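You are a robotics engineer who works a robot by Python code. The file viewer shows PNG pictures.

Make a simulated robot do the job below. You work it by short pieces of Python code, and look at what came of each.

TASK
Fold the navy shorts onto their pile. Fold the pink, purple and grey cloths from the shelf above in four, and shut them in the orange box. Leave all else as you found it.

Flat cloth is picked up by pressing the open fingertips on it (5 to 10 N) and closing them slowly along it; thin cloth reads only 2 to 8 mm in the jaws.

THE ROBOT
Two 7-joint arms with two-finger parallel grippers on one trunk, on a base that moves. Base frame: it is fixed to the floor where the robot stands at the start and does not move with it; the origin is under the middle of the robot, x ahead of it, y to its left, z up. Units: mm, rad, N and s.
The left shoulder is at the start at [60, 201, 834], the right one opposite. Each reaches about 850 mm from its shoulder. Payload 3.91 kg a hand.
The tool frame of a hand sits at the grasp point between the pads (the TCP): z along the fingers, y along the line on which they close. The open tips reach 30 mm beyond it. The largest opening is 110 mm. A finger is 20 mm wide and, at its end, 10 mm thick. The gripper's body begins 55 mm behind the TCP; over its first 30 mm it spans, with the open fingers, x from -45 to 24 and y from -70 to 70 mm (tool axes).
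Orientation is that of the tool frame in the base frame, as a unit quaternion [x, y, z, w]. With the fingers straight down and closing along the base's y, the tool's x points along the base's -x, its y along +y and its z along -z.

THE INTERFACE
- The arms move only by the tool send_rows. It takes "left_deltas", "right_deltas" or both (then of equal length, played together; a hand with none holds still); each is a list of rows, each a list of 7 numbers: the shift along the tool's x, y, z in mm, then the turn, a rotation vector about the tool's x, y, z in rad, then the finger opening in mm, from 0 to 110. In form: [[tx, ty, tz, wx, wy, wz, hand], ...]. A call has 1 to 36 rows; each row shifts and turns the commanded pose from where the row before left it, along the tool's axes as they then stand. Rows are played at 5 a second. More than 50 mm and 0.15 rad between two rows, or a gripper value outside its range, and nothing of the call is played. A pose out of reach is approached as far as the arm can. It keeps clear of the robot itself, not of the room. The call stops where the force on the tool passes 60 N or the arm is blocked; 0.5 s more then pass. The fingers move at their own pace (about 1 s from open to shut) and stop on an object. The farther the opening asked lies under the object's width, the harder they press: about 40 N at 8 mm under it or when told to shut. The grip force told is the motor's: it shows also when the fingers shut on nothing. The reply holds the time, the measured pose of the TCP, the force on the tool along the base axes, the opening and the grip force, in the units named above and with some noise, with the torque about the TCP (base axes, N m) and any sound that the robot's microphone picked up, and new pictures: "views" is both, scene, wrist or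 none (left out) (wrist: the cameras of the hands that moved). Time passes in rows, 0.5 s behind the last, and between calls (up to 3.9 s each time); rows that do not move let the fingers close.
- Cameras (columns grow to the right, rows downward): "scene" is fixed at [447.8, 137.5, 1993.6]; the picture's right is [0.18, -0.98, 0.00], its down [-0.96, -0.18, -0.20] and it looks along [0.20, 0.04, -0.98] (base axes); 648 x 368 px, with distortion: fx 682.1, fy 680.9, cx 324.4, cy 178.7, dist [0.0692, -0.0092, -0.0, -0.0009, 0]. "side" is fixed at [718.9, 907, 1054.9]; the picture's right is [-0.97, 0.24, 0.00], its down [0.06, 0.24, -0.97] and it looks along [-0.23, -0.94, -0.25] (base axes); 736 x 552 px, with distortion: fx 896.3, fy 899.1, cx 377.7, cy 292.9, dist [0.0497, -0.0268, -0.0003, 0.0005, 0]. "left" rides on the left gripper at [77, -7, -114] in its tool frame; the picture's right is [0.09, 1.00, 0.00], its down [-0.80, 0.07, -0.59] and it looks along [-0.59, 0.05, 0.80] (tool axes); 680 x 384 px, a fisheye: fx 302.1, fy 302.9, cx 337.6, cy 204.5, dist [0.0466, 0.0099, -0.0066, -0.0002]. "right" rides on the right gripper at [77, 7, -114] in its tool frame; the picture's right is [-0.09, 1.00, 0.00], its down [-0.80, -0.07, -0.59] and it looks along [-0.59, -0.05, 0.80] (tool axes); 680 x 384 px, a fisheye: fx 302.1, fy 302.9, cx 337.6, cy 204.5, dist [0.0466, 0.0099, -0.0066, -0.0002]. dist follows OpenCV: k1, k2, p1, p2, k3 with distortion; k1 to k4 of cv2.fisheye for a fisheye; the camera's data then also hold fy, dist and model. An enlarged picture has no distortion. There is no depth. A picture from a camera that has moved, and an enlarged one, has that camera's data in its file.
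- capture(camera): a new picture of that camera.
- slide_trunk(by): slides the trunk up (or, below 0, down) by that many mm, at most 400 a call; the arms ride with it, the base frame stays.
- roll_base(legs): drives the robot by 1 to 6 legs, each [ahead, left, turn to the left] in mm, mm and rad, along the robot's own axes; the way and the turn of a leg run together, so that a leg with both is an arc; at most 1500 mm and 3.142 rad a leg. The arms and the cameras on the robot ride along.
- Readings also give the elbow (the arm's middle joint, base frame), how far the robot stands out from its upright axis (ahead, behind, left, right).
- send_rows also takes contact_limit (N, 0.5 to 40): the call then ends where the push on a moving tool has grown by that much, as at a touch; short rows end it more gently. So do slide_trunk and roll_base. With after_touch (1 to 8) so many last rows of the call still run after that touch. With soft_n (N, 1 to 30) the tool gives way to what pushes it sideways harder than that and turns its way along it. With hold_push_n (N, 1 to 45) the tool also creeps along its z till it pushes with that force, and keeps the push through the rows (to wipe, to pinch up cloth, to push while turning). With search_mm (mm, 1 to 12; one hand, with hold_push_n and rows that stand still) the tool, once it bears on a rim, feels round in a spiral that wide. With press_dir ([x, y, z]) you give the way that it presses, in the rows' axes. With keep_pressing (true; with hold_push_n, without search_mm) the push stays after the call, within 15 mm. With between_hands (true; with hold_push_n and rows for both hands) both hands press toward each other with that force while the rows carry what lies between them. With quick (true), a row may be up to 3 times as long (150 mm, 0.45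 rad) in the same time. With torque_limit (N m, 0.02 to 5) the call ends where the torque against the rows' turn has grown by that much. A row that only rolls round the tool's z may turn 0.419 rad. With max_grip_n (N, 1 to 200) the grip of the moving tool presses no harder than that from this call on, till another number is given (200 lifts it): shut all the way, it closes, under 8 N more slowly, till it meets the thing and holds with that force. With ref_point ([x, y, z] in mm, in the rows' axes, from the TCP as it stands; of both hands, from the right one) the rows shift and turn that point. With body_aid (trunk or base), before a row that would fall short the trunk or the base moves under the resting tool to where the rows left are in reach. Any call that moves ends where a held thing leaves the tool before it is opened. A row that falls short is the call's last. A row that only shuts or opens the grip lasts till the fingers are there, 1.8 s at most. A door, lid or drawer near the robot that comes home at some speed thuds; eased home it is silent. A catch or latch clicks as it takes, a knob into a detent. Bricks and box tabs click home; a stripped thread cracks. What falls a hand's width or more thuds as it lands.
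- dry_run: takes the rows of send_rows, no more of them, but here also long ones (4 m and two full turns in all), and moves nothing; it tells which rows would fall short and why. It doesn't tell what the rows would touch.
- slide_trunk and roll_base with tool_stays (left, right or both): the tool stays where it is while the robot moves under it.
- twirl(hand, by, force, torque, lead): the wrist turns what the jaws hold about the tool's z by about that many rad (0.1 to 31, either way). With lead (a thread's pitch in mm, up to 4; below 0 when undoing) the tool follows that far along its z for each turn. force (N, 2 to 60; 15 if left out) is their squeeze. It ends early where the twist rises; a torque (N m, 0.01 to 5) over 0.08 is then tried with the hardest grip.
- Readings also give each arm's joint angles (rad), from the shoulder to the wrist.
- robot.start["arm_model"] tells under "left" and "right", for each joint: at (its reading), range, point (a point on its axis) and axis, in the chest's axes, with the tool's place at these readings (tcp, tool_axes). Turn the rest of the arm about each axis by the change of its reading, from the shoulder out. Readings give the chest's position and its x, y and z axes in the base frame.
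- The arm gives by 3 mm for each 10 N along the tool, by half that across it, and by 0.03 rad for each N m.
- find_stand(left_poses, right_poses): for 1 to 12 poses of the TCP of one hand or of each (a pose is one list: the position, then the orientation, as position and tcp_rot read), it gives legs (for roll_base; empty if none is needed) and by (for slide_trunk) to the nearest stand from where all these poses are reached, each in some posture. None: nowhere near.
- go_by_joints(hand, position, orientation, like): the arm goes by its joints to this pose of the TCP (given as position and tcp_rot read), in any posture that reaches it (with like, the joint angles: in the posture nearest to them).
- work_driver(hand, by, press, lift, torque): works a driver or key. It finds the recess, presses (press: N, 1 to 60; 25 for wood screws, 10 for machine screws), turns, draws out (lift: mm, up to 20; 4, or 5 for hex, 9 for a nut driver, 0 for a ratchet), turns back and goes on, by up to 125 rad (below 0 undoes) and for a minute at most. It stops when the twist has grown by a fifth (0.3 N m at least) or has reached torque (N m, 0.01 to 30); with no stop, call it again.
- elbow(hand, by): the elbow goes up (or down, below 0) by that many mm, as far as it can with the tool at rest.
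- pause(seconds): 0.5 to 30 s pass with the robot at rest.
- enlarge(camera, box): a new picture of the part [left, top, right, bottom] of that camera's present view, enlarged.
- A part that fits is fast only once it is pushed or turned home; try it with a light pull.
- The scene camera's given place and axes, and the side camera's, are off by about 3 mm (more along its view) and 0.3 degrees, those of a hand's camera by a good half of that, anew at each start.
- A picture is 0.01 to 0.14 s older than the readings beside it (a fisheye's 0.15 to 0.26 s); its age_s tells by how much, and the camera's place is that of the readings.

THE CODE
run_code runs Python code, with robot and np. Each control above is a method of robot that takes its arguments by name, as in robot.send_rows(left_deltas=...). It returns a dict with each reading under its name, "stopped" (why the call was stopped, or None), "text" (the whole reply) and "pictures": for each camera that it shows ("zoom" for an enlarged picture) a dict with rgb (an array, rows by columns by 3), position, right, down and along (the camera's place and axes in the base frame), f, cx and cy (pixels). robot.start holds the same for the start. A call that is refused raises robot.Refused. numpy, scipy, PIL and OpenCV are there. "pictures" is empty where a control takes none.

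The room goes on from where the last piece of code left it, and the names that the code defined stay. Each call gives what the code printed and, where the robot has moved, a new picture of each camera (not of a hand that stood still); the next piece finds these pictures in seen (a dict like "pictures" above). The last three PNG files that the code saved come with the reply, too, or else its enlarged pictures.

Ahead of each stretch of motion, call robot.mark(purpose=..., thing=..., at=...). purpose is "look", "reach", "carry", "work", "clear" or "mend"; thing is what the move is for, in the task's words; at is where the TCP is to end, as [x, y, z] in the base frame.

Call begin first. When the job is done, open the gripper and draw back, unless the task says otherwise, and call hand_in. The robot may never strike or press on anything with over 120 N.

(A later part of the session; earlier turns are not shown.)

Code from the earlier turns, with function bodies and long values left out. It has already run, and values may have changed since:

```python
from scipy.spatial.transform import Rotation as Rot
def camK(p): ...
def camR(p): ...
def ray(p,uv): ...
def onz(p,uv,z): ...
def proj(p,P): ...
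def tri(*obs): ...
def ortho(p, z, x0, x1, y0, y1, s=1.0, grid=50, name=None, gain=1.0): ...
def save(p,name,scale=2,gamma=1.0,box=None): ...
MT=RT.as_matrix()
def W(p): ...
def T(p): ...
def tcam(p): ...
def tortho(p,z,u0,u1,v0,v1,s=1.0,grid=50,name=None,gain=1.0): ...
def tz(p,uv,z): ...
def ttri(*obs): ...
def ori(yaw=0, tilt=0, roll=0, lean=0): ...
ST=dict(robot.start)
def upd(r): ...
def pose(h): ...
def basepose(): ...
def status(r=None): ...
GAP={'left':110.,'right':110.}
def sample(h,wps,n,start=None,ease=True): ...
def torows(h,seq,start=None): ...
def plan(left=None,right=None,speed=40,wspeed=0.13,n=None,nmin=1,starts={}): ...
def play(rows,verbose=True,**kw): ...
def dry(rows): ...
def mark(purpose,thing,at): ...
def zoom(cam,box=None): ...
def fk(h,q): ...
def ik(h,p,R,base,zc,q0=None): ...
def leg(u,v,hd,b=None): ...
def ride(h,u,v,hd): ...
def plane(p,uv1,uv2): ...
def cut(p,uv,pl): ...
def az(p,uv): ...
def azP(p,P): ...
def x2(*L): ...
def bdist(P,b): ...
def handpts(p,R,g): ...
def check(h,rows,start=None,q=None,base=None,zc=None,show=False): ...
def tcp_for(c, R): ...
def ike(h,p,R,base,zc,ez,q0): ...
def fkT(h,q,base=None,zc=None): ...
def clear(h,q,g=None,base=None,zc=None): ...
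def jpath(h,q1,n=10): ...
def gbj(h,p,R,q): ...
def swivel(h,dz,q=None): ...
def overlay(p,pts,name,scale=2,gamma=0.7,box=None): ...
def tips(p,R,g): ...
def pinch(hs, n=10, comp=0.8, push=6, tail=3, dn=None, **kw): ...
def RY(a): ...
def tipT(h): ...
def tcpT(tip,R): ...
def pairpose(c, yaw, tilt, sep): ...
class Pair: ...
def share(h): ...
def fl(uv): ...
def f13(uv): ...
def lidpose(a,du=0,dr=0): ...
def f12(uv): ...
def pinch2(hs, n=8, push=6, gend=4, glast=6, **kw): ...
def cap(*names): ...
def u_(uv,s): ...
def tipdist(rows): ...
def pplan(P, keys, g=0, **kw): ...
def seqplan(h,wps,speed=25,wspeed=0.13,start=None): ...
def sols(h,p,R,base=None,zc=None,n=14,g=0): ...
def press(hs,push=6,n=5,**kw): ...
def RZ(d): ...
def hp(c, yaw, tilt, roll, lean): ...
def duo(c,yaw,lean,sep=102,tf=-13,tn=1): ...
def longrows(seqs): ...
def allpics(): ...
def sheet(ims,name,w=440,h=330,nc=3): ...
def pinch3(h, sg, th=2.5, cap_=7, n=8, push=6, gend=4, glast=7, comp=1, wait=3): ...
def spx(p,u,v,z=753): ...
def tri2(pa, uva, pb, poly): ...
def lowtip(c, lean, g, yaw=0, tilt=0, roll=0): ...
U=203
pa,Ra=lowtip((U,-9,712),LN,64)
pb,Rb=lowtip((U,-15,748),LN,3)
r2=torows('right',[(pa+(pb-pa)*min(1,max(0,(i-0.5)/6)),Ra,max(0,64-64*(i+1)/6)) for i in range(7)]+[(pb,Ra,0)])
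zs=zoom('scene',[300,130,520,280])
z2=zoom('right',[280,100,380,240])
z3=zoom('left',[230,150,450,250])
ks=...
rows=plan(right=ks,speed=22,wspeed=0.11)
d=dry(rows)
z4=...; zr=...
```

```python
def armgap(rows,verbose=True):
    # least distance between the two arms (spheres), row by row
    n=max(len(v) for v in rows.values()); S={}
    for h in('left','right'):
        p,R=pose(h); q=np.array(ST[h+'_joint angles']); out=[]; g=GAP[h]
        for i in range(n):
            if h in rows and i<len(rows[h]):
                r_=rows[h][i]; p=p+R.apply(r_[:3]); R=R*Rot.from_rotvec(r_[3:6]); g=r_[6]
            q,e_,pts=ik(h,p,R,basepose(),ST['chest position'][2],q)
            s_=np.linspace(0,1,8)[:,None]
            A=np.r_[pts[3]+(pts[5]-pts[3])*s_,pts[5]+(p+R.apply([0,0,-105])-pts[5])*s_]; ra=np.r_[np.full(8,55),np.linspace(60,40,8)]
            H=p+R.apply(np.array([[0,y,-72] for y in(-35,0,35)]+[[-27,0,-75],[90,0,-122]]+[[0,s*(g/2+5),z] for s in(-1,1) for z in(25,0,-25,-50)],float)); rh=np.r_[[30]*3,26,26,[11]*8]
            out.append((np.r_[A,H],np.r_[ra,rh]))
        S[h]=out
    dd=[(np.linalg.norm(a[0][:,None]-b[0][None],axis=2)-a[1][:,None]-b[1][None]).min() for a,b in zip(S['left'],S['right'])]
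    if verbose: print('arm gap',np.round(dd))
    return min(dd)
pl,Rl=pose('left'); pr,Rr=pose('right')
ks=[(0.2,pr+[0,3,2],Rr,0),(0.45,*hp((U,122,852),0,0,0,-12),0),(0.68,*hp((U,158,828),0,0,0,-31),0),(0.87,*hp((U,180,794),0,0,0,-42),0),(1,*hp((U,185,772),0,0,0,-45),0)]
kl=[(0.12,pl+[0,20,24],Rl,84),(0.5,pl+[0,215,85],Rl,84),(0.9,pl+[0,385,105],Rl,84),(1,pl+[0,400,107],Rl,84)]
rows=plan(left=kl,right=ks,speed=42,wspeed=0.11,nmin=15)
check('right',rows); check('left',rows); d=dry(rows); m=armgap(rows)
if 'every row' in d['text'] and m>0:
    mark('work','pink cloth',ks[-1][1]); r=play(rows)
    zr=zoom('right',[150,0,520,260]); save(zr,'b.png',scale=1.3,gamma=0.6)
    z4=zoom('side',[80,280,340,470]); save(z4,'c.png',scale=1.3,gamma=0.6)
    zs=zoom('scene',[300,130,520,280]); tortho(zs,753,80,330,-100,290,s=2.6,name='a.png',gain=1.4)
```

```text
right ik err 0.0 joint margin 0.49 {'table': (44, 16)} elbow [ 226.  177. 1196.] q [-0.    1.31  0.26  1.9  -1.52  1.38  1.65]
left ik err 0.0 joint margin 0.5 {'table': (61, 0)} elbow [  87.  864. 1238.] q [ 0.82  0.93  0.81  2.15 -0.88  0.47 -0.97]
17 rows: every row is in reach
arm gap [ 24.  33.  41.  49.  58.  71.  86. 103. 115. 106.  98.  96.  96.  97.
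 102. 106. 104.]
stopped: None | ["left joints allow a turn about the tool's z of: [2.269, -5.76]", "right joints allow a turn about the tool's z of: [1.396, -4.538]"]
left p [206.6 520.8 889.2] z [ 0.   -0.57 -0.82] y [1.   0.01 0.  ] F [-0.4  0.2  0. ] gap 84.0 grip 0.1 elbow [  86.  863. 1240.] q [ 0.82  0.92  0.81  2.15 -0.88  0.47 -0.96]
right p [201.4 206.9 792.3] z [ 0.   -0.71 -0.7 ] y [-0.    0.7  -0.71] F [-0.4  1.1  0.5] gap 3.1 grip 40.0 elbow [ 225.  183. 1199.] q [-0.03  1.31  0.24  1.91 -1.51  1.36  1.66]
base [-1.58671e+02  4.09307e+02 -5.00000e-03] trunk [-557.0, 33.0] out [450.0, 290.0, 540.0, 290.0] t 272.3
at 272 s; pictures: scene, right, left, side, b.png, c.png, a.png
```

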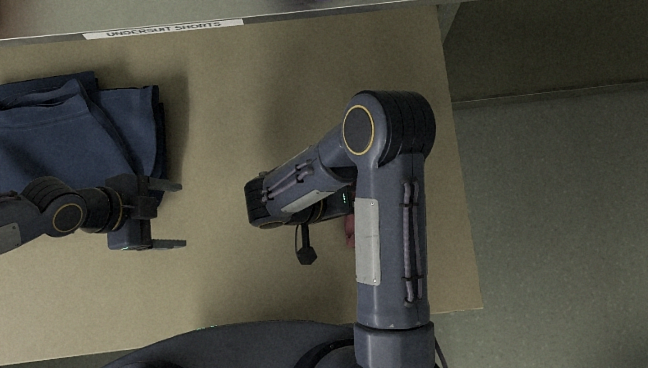

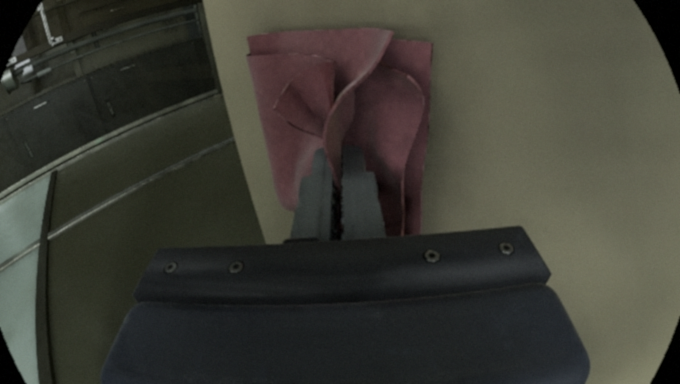

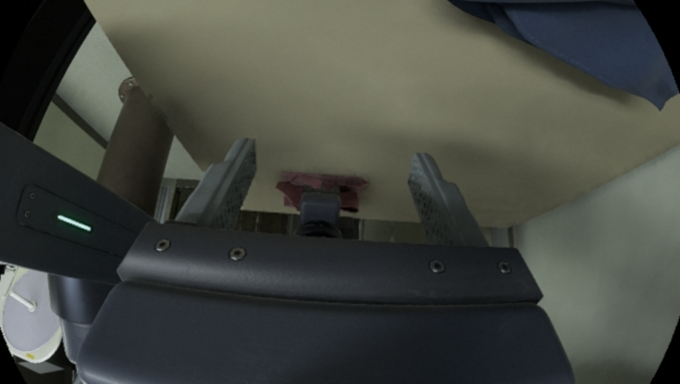

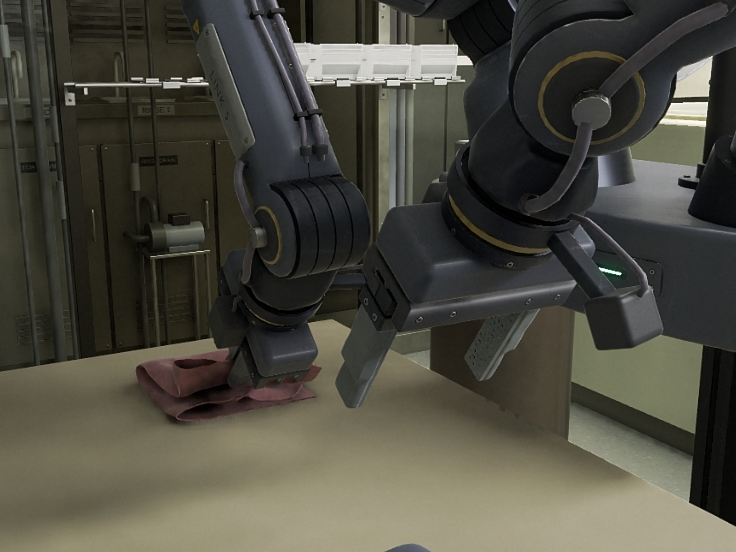

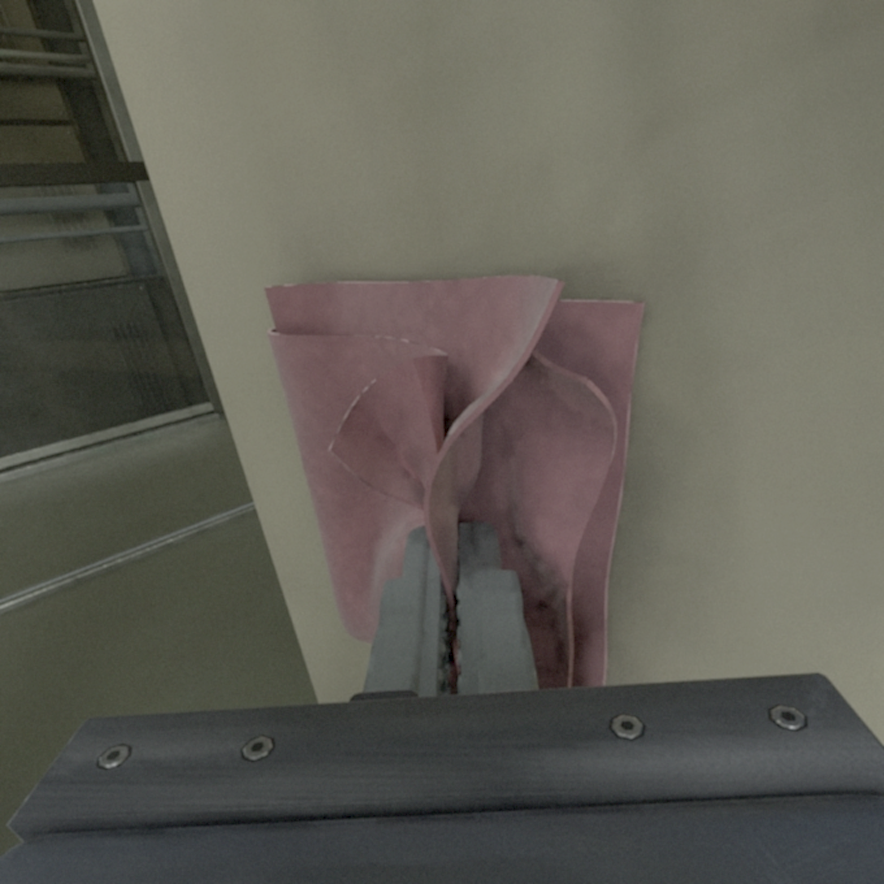

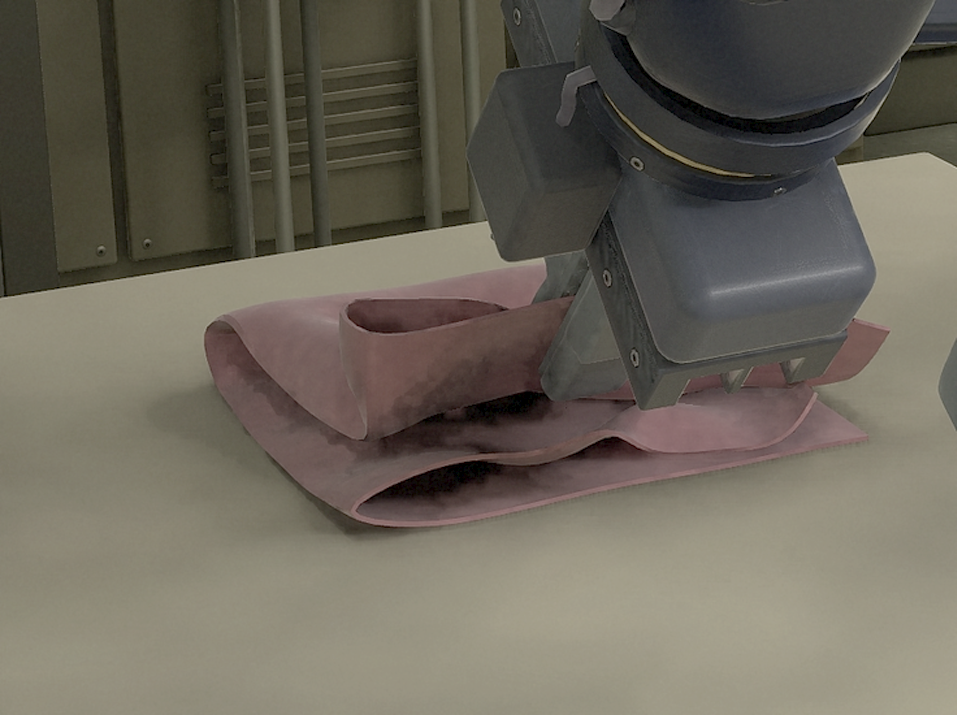

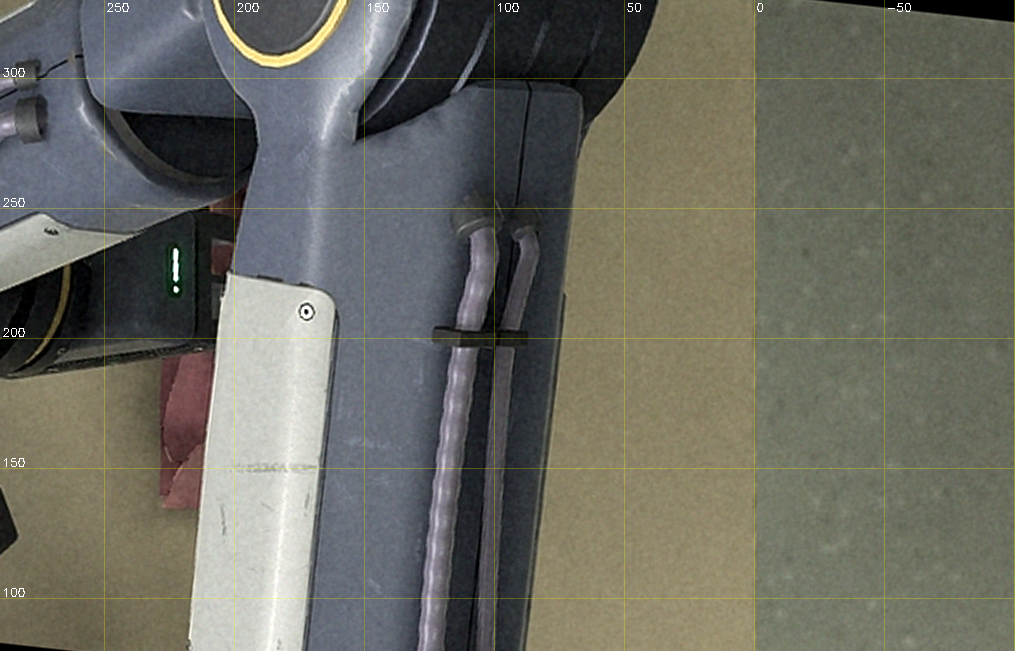

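```python
pr,Rr=pose('right')
p3,R3=hp((U,250,835),0,0,0,-15)
rows=seqplan('right',[(pr+[0,0,2],Rr,14),(None,14),[(0.45,pr+[0,42,6],Rr,14),(1,p3,R3,25)]],speed=18,wspeed=0.12)
check('right',rows); d=dry(rows); m=armgap(rows)
if 'every row' in d['text'] and m>0:
    mark('clear','pink cloth',p3); r=play(rows)
    zr=zoom('right',[100,0,450,260]); save(zr,'b.png',scale=1.3,gamma=0.6)
    z4=zoom('side',[80,280,340,470]); save(z4,'c.png',scale=1.3,gamma=0.6)
```

```text
right ik err 0.0 joint margin 0.55 {'table': (45, 2)} elbow [ 169.   87. 1277.] q [ 0.2   0.96  0.55  2.1  -1.39  1.07  1.45]
12 rows: every row is in reach
arm gap [103. 103.  98.  88.  75.  66.  68.  82. 103. 128. 153. 164.]
stopped: None | ["right joints allow a turn about the tool's z of: [1.571, -4.363]"]
left p [206.4 521.3 888.6] z [ 0.   -0.57 -0.82] y [ 1.  0. -0.] F [-0.4  0.2  0.1] gap 84.0 grip 0.0 elbow [  85.  866. 1235.] q [ 0.83  0.93  0.82  2.15 -0.91  0.48 -0.94]
right p [204.1 257.8 863.8] z [-0.   -0.26 -0.97] y [-0.    0.97 -0.26] F [-0.   0.2  0.2] gap 24.1 grip 0.2 elbow [ 168.   88. 1279.] q [ 0.19  0.96  0.54  2.1  -1.39  1.07  1.44]
base [-1.58671e+02  4.09307e+02 -5.00000e-03] trunk [-557.0, 33.0] out [420.0, 290.0, 540.0, 390.0] t 275.2
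at 275 s; pictures: scene, right, side, b.png, c.png
```

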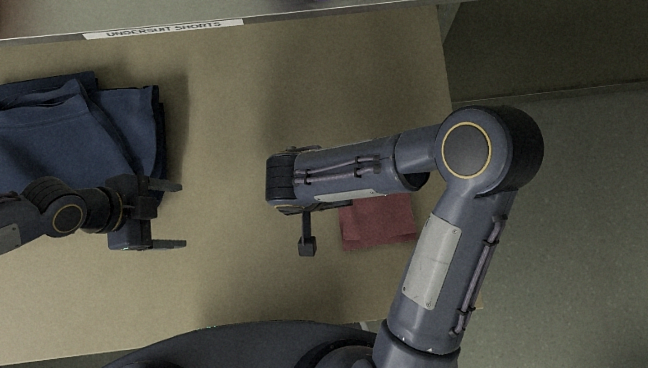

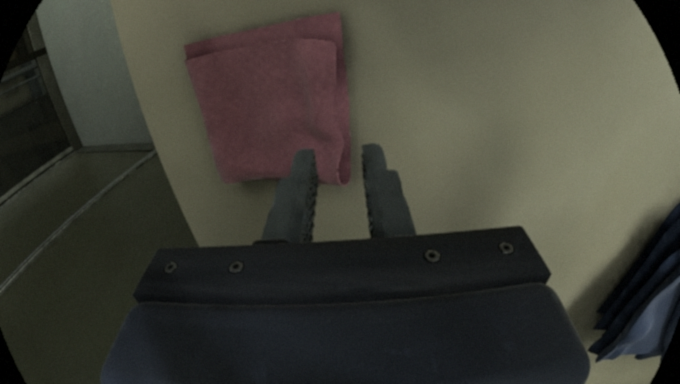

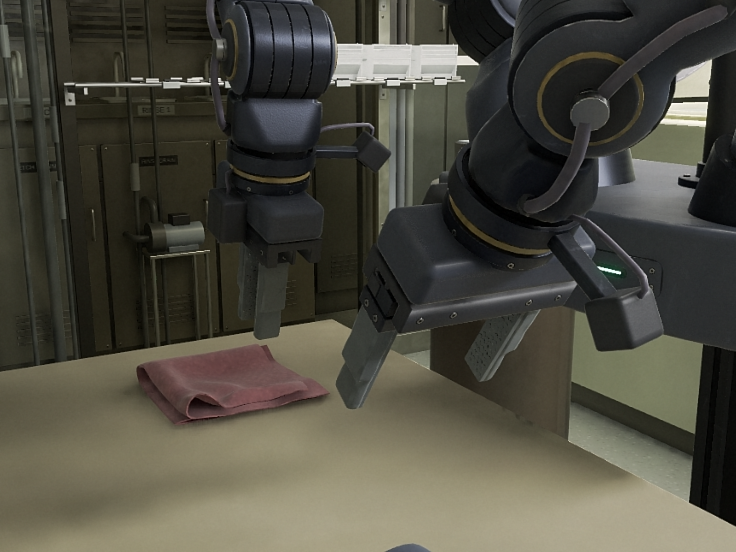

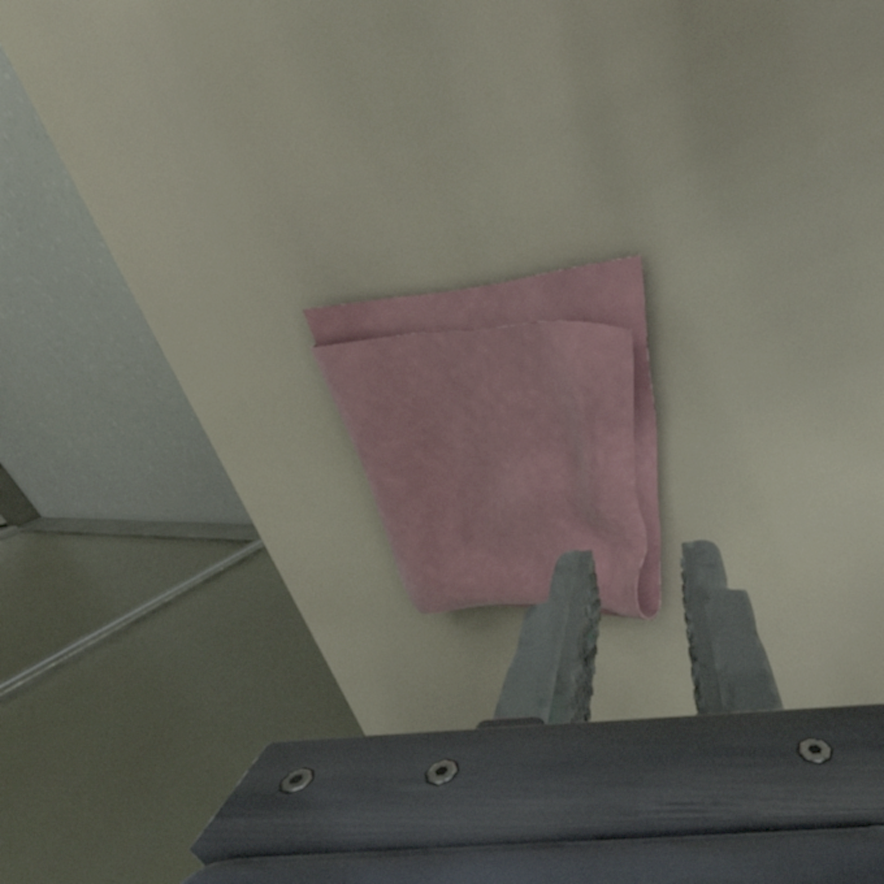

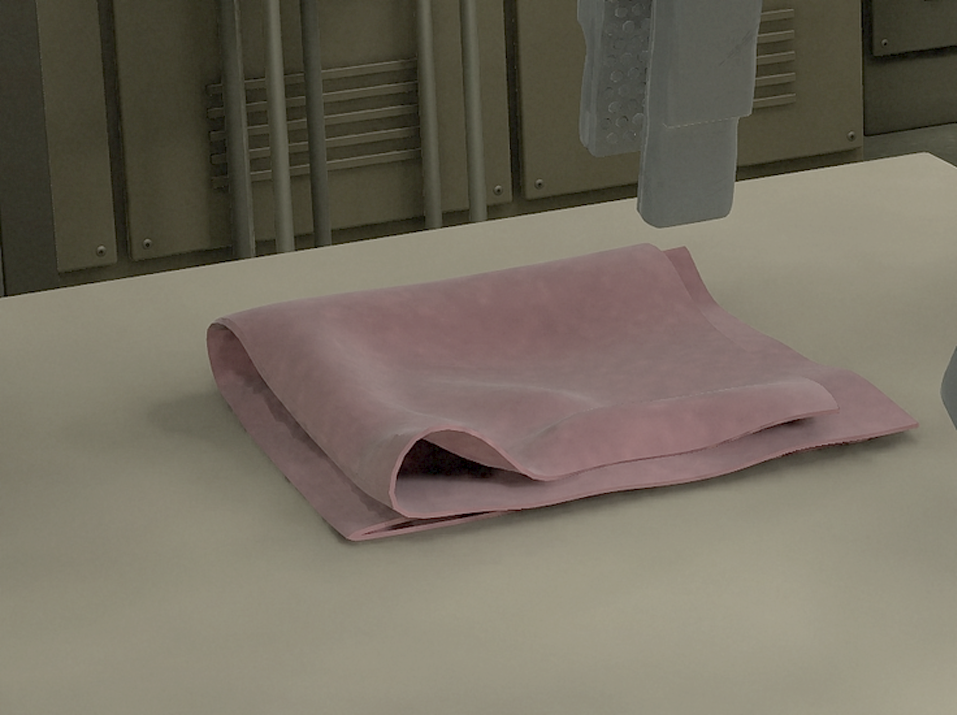

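```python
zs=zoom('scene',[320,150,460,270]); tortho(zs,760,100,300,50,260,s=3.6,name='a.png',gain=1.4)
tortho(zr,760,100,300,50,260,s=3.6,name='b.png',gain=1.8)
def edgeR(lean,obl): # right hand at the table's right edge; obl>0: wrist nearer the robot
    return Rot.from_euler('x',lean,degrees=True)*ori(0,obl,0)
RE=edgeR(72,25); print(RE.as_matrix().round(2))
RS2=ori(-90,25,0)
H=np.array([215,330,960.])
RHR=ori(90,25,0); RHL=ori(-90,33,180); RB=ori(0,33,180)
L=[((205,300,830),ori(-90,30,0)),((205,175,755),RS2),((205,50,755),RS2),((205,50,755),RS2),((215,300,860),ori(-90,28,-50)),((215,400,1000),ori(-90,30,-120)),((215,385,1020),RHL),(H+[0,30,0],RHL),(H+[0,30,0],RHL),((230,450,1130),ori(-60,33,180)),((290,560,1310),ori(-20,38,180)),((480,590,1335),ori(0,38,180)),((515,665,1305),ori(0,35,180)),((535,760,1245),RB),((535,800,1205),RB)]
Rr_=[((200,100,860),edgeR(20,8)),((170,-70,790),edgeR(60,20)),((160,-70,775),RE),((175,-10,760),RE),((185,20,860),edgeR(30,25)),((200,180,940),ori(50,25,0)),(H,RHR),(H,RHR),((215,270,1000),RHR)]+[((215,200,1020),RHR)]*6
rows=longrows({'left':[(tcpT(p,R),R,30) for p,R in L],'right':[(tcpT(p,R),R,30) for p,R in Rr_]}); dry(rows)
check('left',rows,show=True); check('right',rows,show=True); armgap(rows)
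```

```text
[[-0.91  0.    0.42]
 [ 0.4   0.31  0.86]
 [-0.13  0.95 -0.28]]
15 rows: every row is in reach
0 [205. 315. 856.] [ 220.  681. 1201.] [ 205.  418. 1034.] [ 0.12  1.25  0.7   1.94 -1.55  0.48  0.1 ] 0
1 [205. 188. 782.] [ 231.  538. 1133.] [205. 274. 968.] [-0.22  1.59  0.67  1.5  -1.53  0.58  0.15] 0
2 [205.  63. 782.] [ 190.  437. 1089.] [205. 149. 968.] [-0.49  1.82  0.83  1.   -1.36  0.74 -0.07] 0
3 [205.  63. 782.] [ 190.  437. 1089.] [205. 149. 968.] [-0.49  1.82  0.83  1.   -1.36  0.74 -0.07] 0
4 [215. 314. 886.] [ 203.  658. 1257.] [ 215.  410. 1068.] [-0.01  1.11  0.61  1.91 -1.22  0.43  0.78] 0
5 [ 215.  415. 1026.] [  87.  759. 1354.] [ 215.  517. 1204.] [ 0.31  0.61  0.84  2.05 -0.49  0.64  1.33] 0
6 [ 215.  401. 1045.] [  65.  731. 1383.] [ 215.  513. 1217.] [ 0.13  0.51  0.63  2.03 -0.16  0.6   2.12] 0
7 [215. 376. 985.] [ 113.  702. 1360.] [ 215.  488. 1157.] [ 0.01  0.68  0.5   2.05 -0.24  0.4   2.17] 0
8 [215. 376. 985.] [ 113.  702. 1360.] [ 215.  488. 1157.] [ 0.01  0.68  0.5   2.05 -0.24  0.4   2.17] 0
9 [ 222.  464. 1155.] [ -78.  726. 1430.] [ 166.  561. 1327.] [ 0.04  0.06  0.48  2.03 -0.    0.74  2.48] 0
10 [ 273.  566. 1334.] [-149.  664. 1443.] [ 154.  610. 1495.] [ 0.89 -0.24  1.11  1.58 -0.01  1.08  2.95] 0
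11 [ 462.  590. 1359.] [  43.  507. 1403.] [ 323.  586. 1514.] [ 2.2  -0.8   1.57  0.92  0.71  1.27  2.87] 12
12 [ 498.  665. 1330.] [  36.  520. 1410.] [ 318.  637. 1475.] [ 2.2  -0.75  1.57  1.11  0.7   1.11  2.73] 61
13 [ 519.  760. 1270.] [  25.  539. 1420.] [ 297.  692. 1422.] [ 2.2  -0.68  1.57  1.34  0.69  0.91  2.55] 112
14 [ 519.  800. 1230.] [  20.  549. 1424.] [ 283.  713. 1394.] [ 2.2  -0.64  1.57  1.46  0.7   0.8   2.46] 132
left ik err 131.8 joint margin 0.05 {'shelf': (10, 14), 'box': (0, 13), 'lid': (35, 14), 'table': (74, 3)} elbow [  20.  549. 1424.] q [ 2.2  -0.64  1.57  1.46  0.7   0.8   2.46]
0 [196.  90. 888.] [ -75. -111. 1224.] [ 167.   20. 1079.] [ 1.47  0.89  1.15  2.08 -1.12  0.82  0.33] 0
1 [160. -94. 804.] [-159. -110. 1013.] [  90. -261.  900.] [ 1.74  1.53  1.35  1.13 -0.68  1.52 -0.59] 0
2 [147. -96. 783.] [-159.  -95.  975.] [  61. -273.  841.] [ 1.74  1.65  1.37  0.97 -0.58  1.64 -0.62] 0
3 [162. -36. 768.] [-175.  -85.  961.] [  76. -213.  826.] [ 1.79  1.7   1.33  1.19 -0.62  1.46 -0.57] 0
4 [172.   6. 884.] [-221. -108. 1098.] [  86.  -86. 1044.] [ 1.95  1.29  1.49  1.99 -1.15  0.95 -0.03] 0
5 [192. 170. 967.] [ -76. -123. 1181.] [ 136.  104. 1153.] [ 1.48  1.02  1.6   2.32 -1.35  1.04 -0.06] 0
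6 [215. 317. 987.] [ 103.  -60. 1154.] [ 215.  231. 1173.] [ 0.86  1.18  1.49  2.11 -1.23  1.23 -0.39] 0
7 [215. 317. 987.] [ 103.  -60. 1154.] [ 215.  231. 1173.] [ 0.86  1.18  1.49  2.11 -1.23  1.23 -0.39] 0
8 [ 215.  257. 1027.] [  52.  -90. 1160.] [ 215.  171. 1213.] [ 1.04  1.13  1.67  2.07 -1.09  1.37 -0.56] 0
9 [ 215.  187. 1047.] [ 1.000e+00 -1.120e+02  1.154e+03] [ 215.  101. 1233.] [ 1.22  1.12  1.79  1.99 -1.01  1.51 -0.76] 0
10 [ 215.  187. 1047.] [ 1.000e+00 -1.120e+02  1.154e+03] [ 215.  101. 1233.] [ 1.22  1.12  1.79  1.99 -1.01  1.51 -0.76] 0
11 [ 215.  187. 1047.] [ 1.000e+00 -1.120e+02  1.154e+03] [ 215.  101. 1233.] [ 1.22  1.12  1.79  1.99 -1.01  1.51 -0.76] 0
12 [ 215.  187. 1047.] [ 1.000e+00 -1.120e+02  1.154e+03] [ 215.  101. 1233.] [ 1.22  1.12  1.79  1.99 -1.01  1.51 -0.76] 0
13 [ 215.  187. 1047.] [ 1.000e+00 -1.120e+02  1.154e+03] [ 215.  101. 1233.] [ 1.22  1.12  1.79  1.99 -1.01  1.51 -0.76] 0
14 [ 215.  187. 1047.] [ 1.000e+00 -1.120e+02  1.154e+03] [ 215.  101. 1233.] [ 1.22  1.12  1.79  1.99 -1.01  1.51 -0.76] 0
right ik err 0.0 joint margin 0.31 {'table': (-22, 3)} elbow [ 1.000e+00 -1.120e+02  1.154e+03] q [ 1.22  1.12  1.79  1.99 -1.01  1.51 -0.76]
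arm gap [168. 225. 106.  43. 233. 190.  54.  13.  69. 225. 376. 358. 374. 398.
 410.]
at 275 s; pictures: scene, side, a.png, b.png
```

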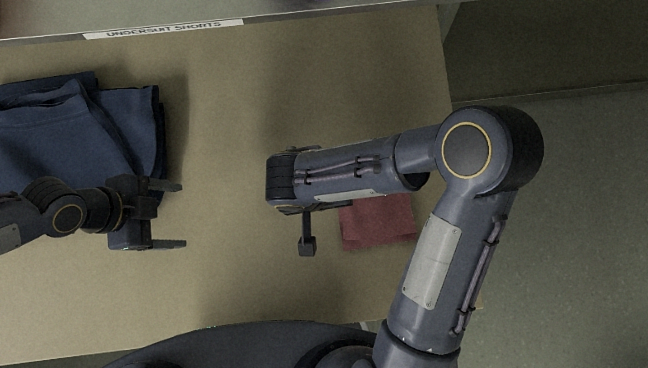

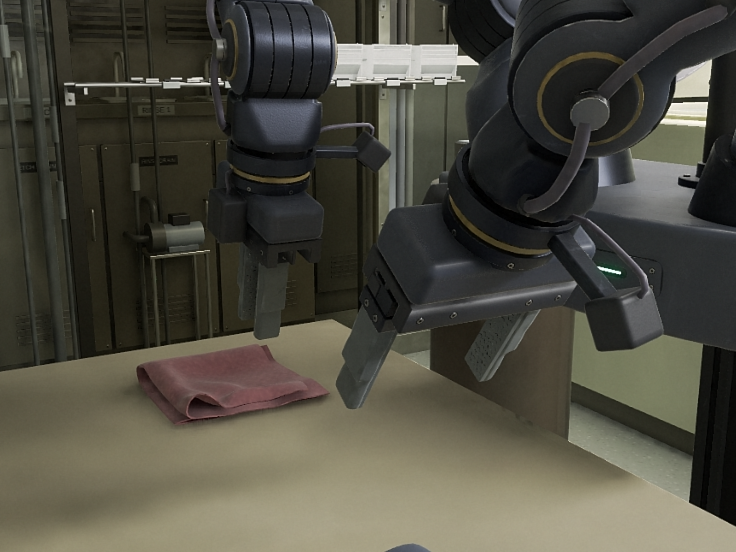

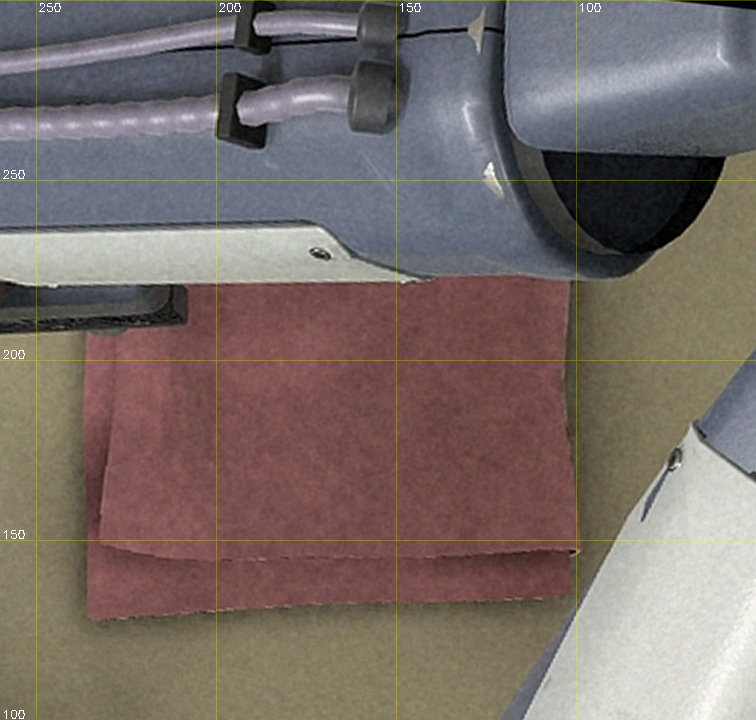

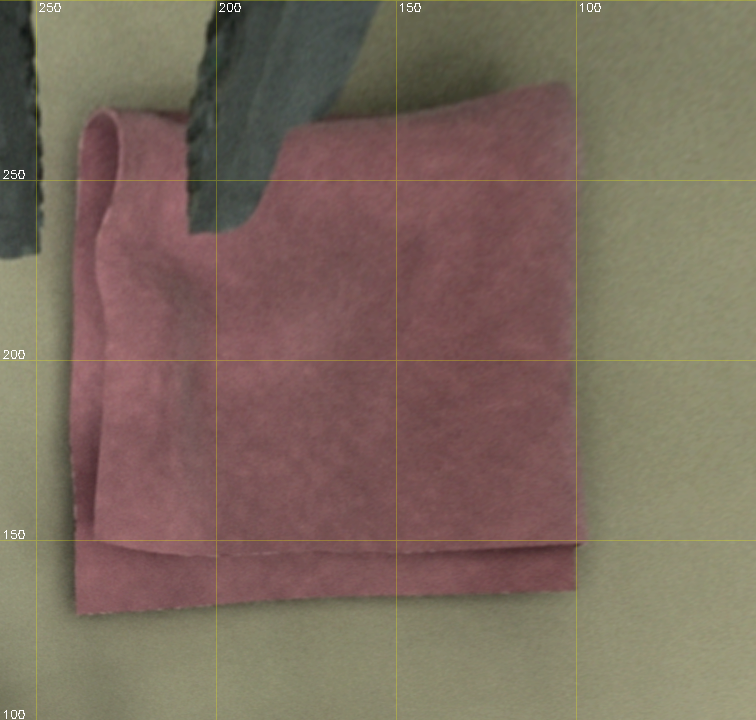

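```python
pp,Rp=hp((200,186,758),0,0,0,0)
rows=plan(right=[(0.6,pp+[1,14,36],Rp*Rot.from_rotvec([0.05,0,0]).inv(),40),(1,pp,Rp,40)],speed=24)
rows=plan(right=[(0.6,*hp((201,200,795),0,0,0,-4),40),(1,pp,Rp,40)],speed=24)
mark('reach','pink cloth',pp); r=play(rows,verbose=False)
r=press(['right'],push=5,n=6); share('right')
pr,Rr=pose('right')
rows=plan(right=[(1,pr+[5,-135,0],Rr,40)],speed=20)
d=dry(rows); mark('work','pink cloth',pr+[5,-135,0]); r=play(rows,hold_push_n=5)
zr=zoom('right',[130,0,500,260]); tortho(zr,760,100,300,-80,140,s=3.6,name='b.png',gain=1.8)
z4=zoom('side',[80,280,340,470]); save(z4,'c.png',scale=1.3,gamma=0.6)
```

```text
stopped: None | ["right joints allow a turn about the tool's z of: [1.745, -4.189]"]
left p [206.3 521.  888.7] z [ 0.   -0.57 -0.82] y [1.   0.01 0.  ] F [-0.5  0.4  0.1] gap 84.0 grip 0.1 elbow [  85.  866. 1235.] q [ 0.83  0.93  0.83  2.15 -0.91  0.48 -0.94]
right p [199.4 185.9 784.4] z [-0.  0. -1.] y [0. 1. 0.] F [ 0.3 -0.1  4.8] gap 39.8 grip 0.2 elbow [ 135.   -2. 1232.] q [ 0.57  1.    0.43  2.1  -1.64  0.68  1.25]
base [-1.58671e+02  4.09307e+02 -5.00000e-03] trunk [-557.0, 33.0] out [420.0, 290.0, 540.0, 490.0] t 278.2
right load offset along y 30.1 tips z [np.float64(754.3), np.float64(754.5)]
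9 rows: every row is in reach
stopped: None | ["right joints allow a turn about the tool's z of: [4.538, -3.665]"]
left p [206.2 520.8 888.8] z [ 0.   -0.57 -0.82] y [1.   0.01 0.  ] F [-0.4  0.3  0.1] gap 84.0 grip 0.0 elbow [  85.  866. 1235.] q [ 0.83  0.93  0.83  2.15 -0.91  0.48 -0.94]
right p [205.1  51.9 784.3] z [-0.    0.01 -1.  ] y [0.   1.   0.01] F [-0.6  1.4  5.4] gap 39.8 grip 0.6 elbow [  65.  -53. 1249.] q [ 0.86  0.87  0.39  1.95 -1.37  0.59  0.63]
base [-1.58671e+02  4.09307e+02 -5.00000e-03] trunk [-557.0, 33.0] out [430.0, 290.0, 540.0, 540.0] t 280.4
at 281 s; pictures: scene, right, side, b.png, c.png
```

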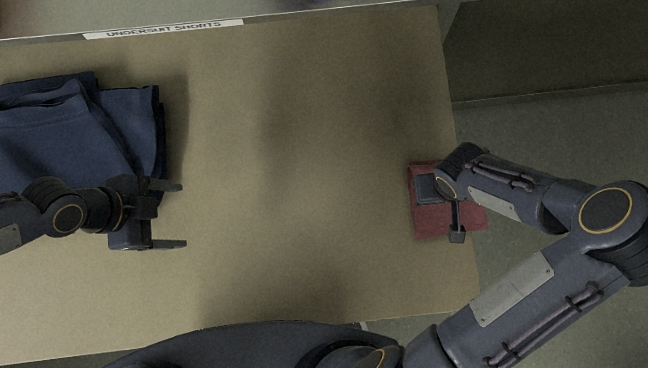

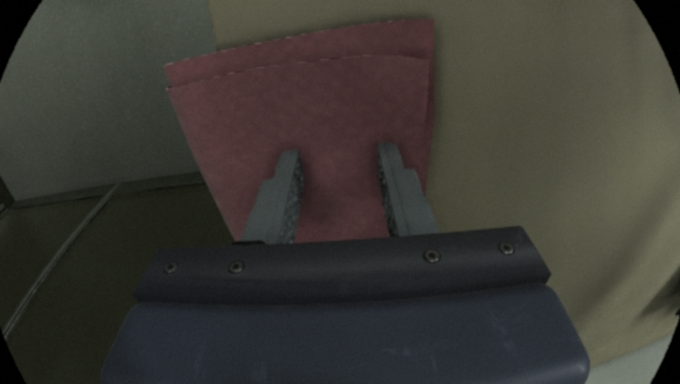

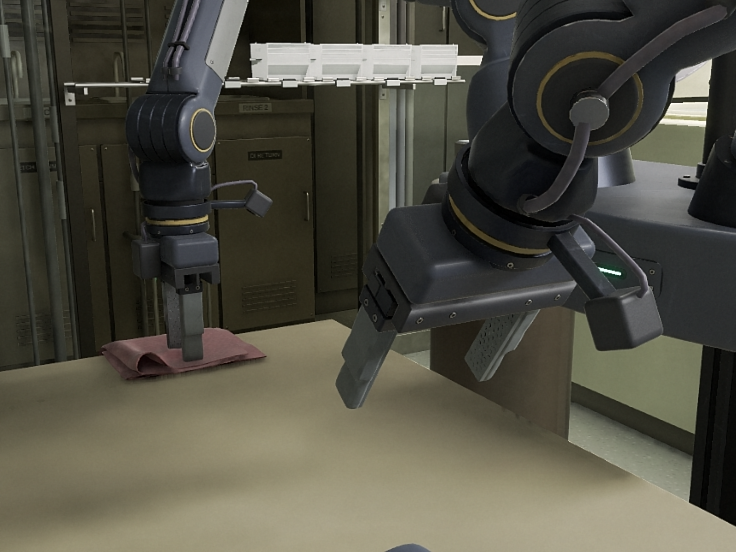

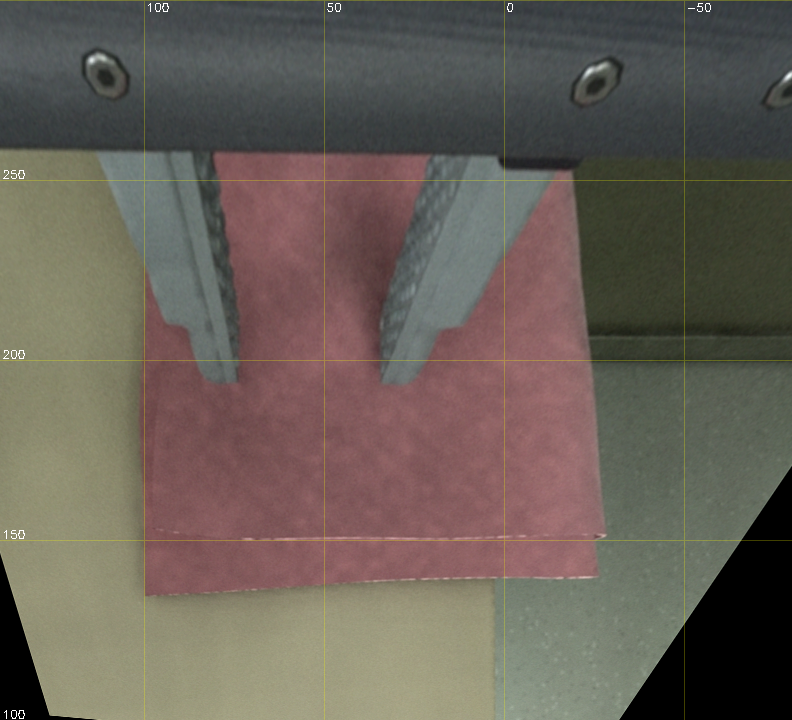

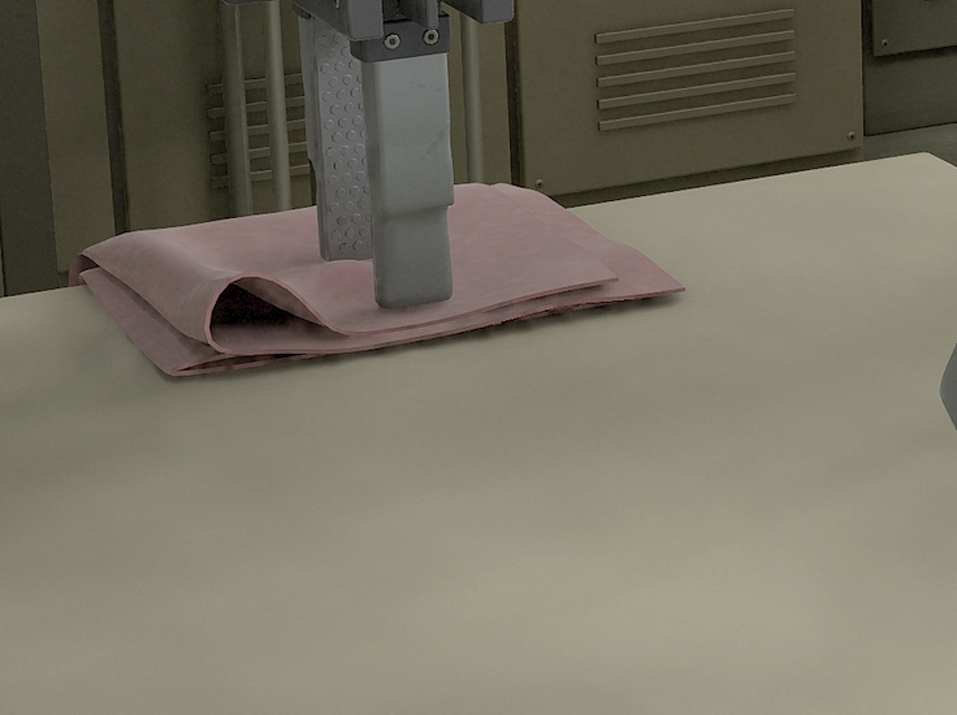

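```python
pr,Rr=pose('right')
RE=edgeR(73,25); ce=np.array([180,-11,752.])
pre=tcpT(ce,RE)-RE.apply([0,0,55])
rows=plan(right=[(0.15,pr+[0,-2,26],Rr,44),(0.55,tcpT((178,-35,805),edgeR(35,12)),edgeR(35,12),58),(1,pre,RE,60)],speed=28,wspeed=0.13)
check('right',rows); d=dry(rows)
if 'every row' in d['text']:
    mark('reach','pink cloth',tcpT(ce,RE)); r=play(rows)
    zr=zoom('right',[220,20,480,260]); save(zr,'b.png',scale=1.3,gamma=0.6)
    zs=zoom('scene',[380,130,540,270]); tortho(zs,753,100,300,-80,140,s=3.6,name='a.png',gain=1.4)
```

```text
right ik err 0.0 joint margin 0.45 {'table': (-16, 14)} elbow [-147. -111. 1009.] q [ 1.71  1.53  1.08  1.   -0.31  1.56 -0.77]
15 rows: every row is in reach
stopped: None | ["right joints allow a turn about the tool's z of: [4.363, -2.443]"]
left p [206.4 520.1 888.8] z [ 0.   -0.57 -0.82] y [1.   0.01 0.  ] F [-0.4  0.3  0.1] gap 84.0 grip 0.1 elbow [  85.  866. 1234.] q [ 0.83  0.93  0.83  2.15 -0.9   0.49 -0.94]
right p [143.6 -86.1 772.8] z [ 0.42  0.87 -0.27] y [-0.    0.3   0.95] F [ 0.1 -0.   0. ] gap 60.9 grip 0.1 elbow [-143. -114. 1018.] q [ 1.69  1.51  1.02  1.   -0.26  1.55 -0.8 ]
base [-1.58671e+02  4.09307e+02 -5.00000e-03] trunk [-557.0, 33.0] out [420.0, 290.0, 540.0, 720.0] t 284.0
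at 284 s; pictures: scene, right, side, b.png, a.png
```

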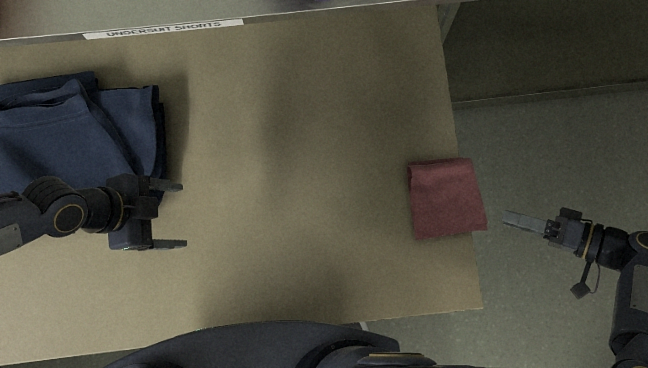

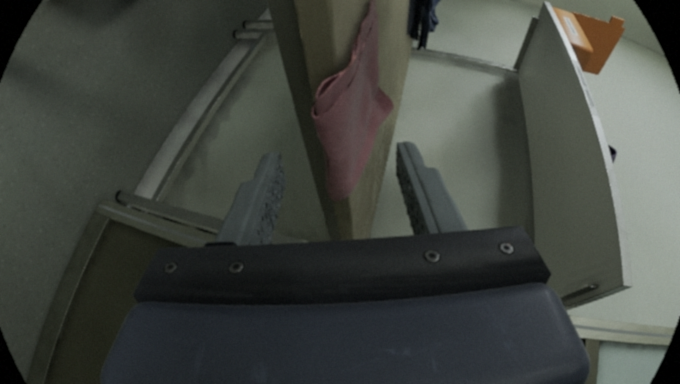

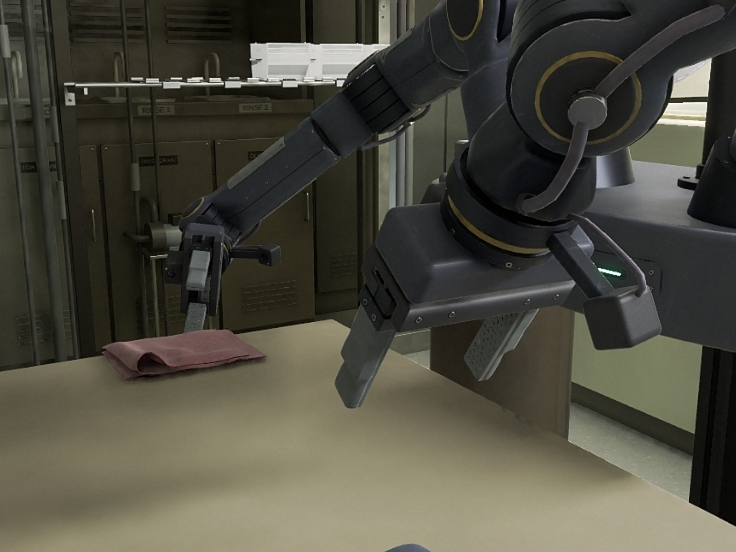

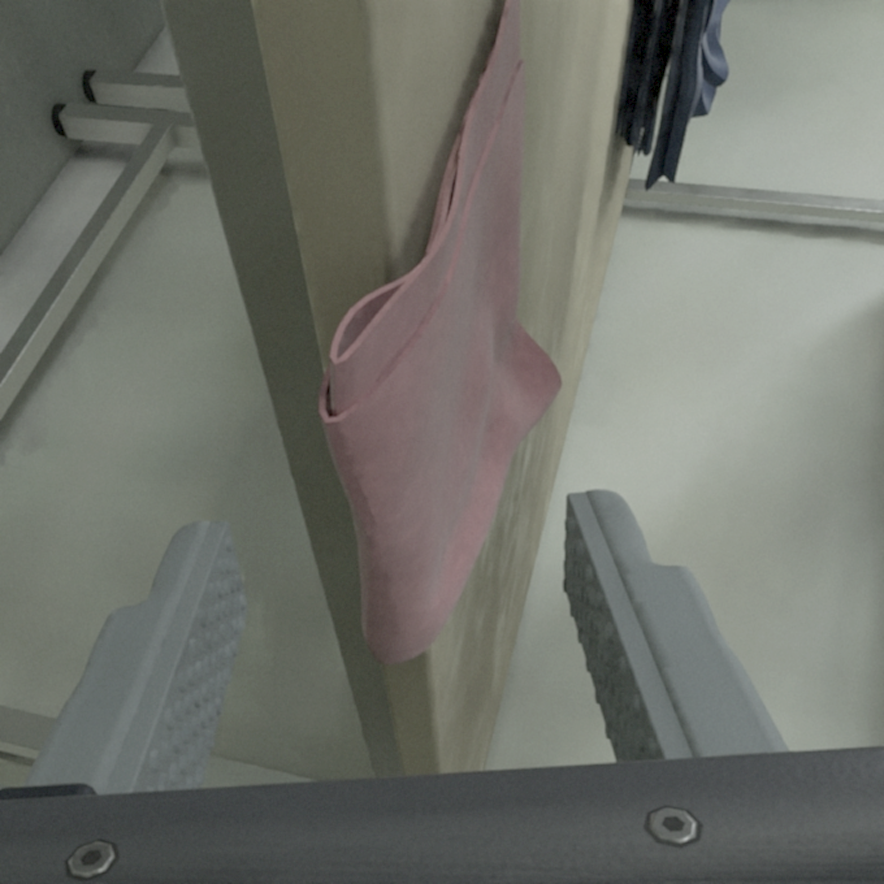

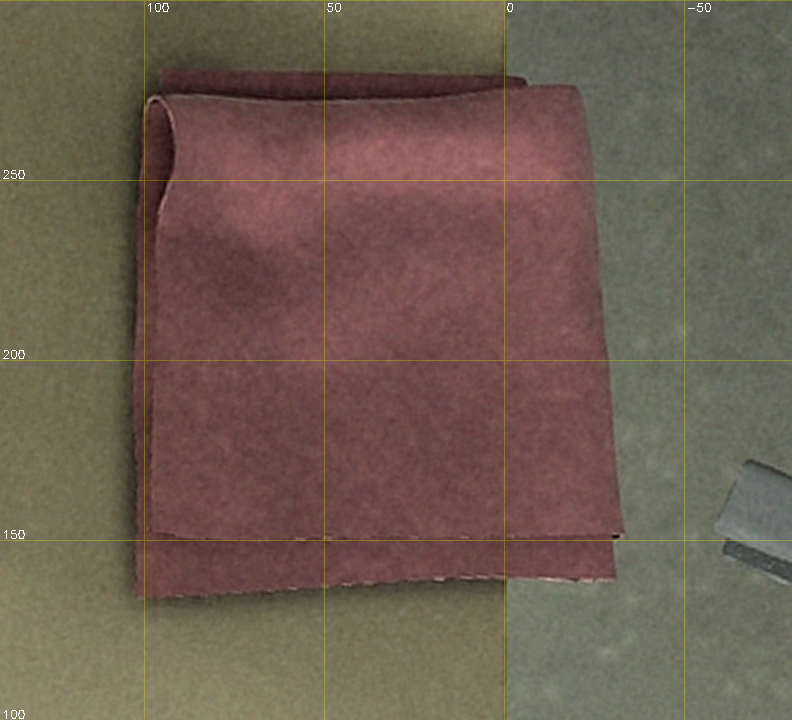

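```python
pa=tcpT((181,-8,748),RE); pb=tcpT((180,-11,755),RE)
rows=seqplan('right',[(pa,RE,60)],speed=16)
rows['right']+=torows('right',[(pa+(pb-pa)*min(1,max(0,(i-0.5)/5)),RE,max(0,60-60*(i+1)/5)) for i in range(6)]+[(pb,RE,0)],start=(pa,RE))
d=dry(rows)
if 'every row' in d['text']:
    r=play(rows)
    zr=zoom('right',[220,0,480,260]); save(zr,'b.png',scale=1.3,gamma=0.6)
    zs=zoom('scene',[380,130,540,270]); tortho(zs,753,100,300,-80,140,s=3.6,name='a.png',gain=1.4)
```

```text
12 rows: every row is in reach
stopped: None | ["right joints allow a turn about the tool's z of: [4.363, -2.618]"]
left p [206.3 520.3 888.9] z [ 0.   -0.57 -0.82] y [1.   0.01 0.  ] F [-0.4  0.3  0.1] gap 84.0 grip 0.1 elbow [  85.  866. 1235.] q [ 0.83  0.93  0.83  2.15 -0.91  0.48 -0.94]
right p [166.9 -36.3 763.9] z [ 0.42  0.87 -0.26] y [-0.    0.29  0.96] F [ 0.1 -0.2 -0.2] gap 6.1 grip 17.9 elbow [-145. -112. 1010.] q [ 1.69  1.53  1.02  1.15 -0.28  1.39 -0.77]
base [-1.58671e+02  4.09307e+02 -5.00000e-03] trunk [-557.0, 33.0] out [420.0, 290.0, 540.0, 680.0] t 288.6
at 289 s; pictures: scene, right, side, b.png, a.png
```

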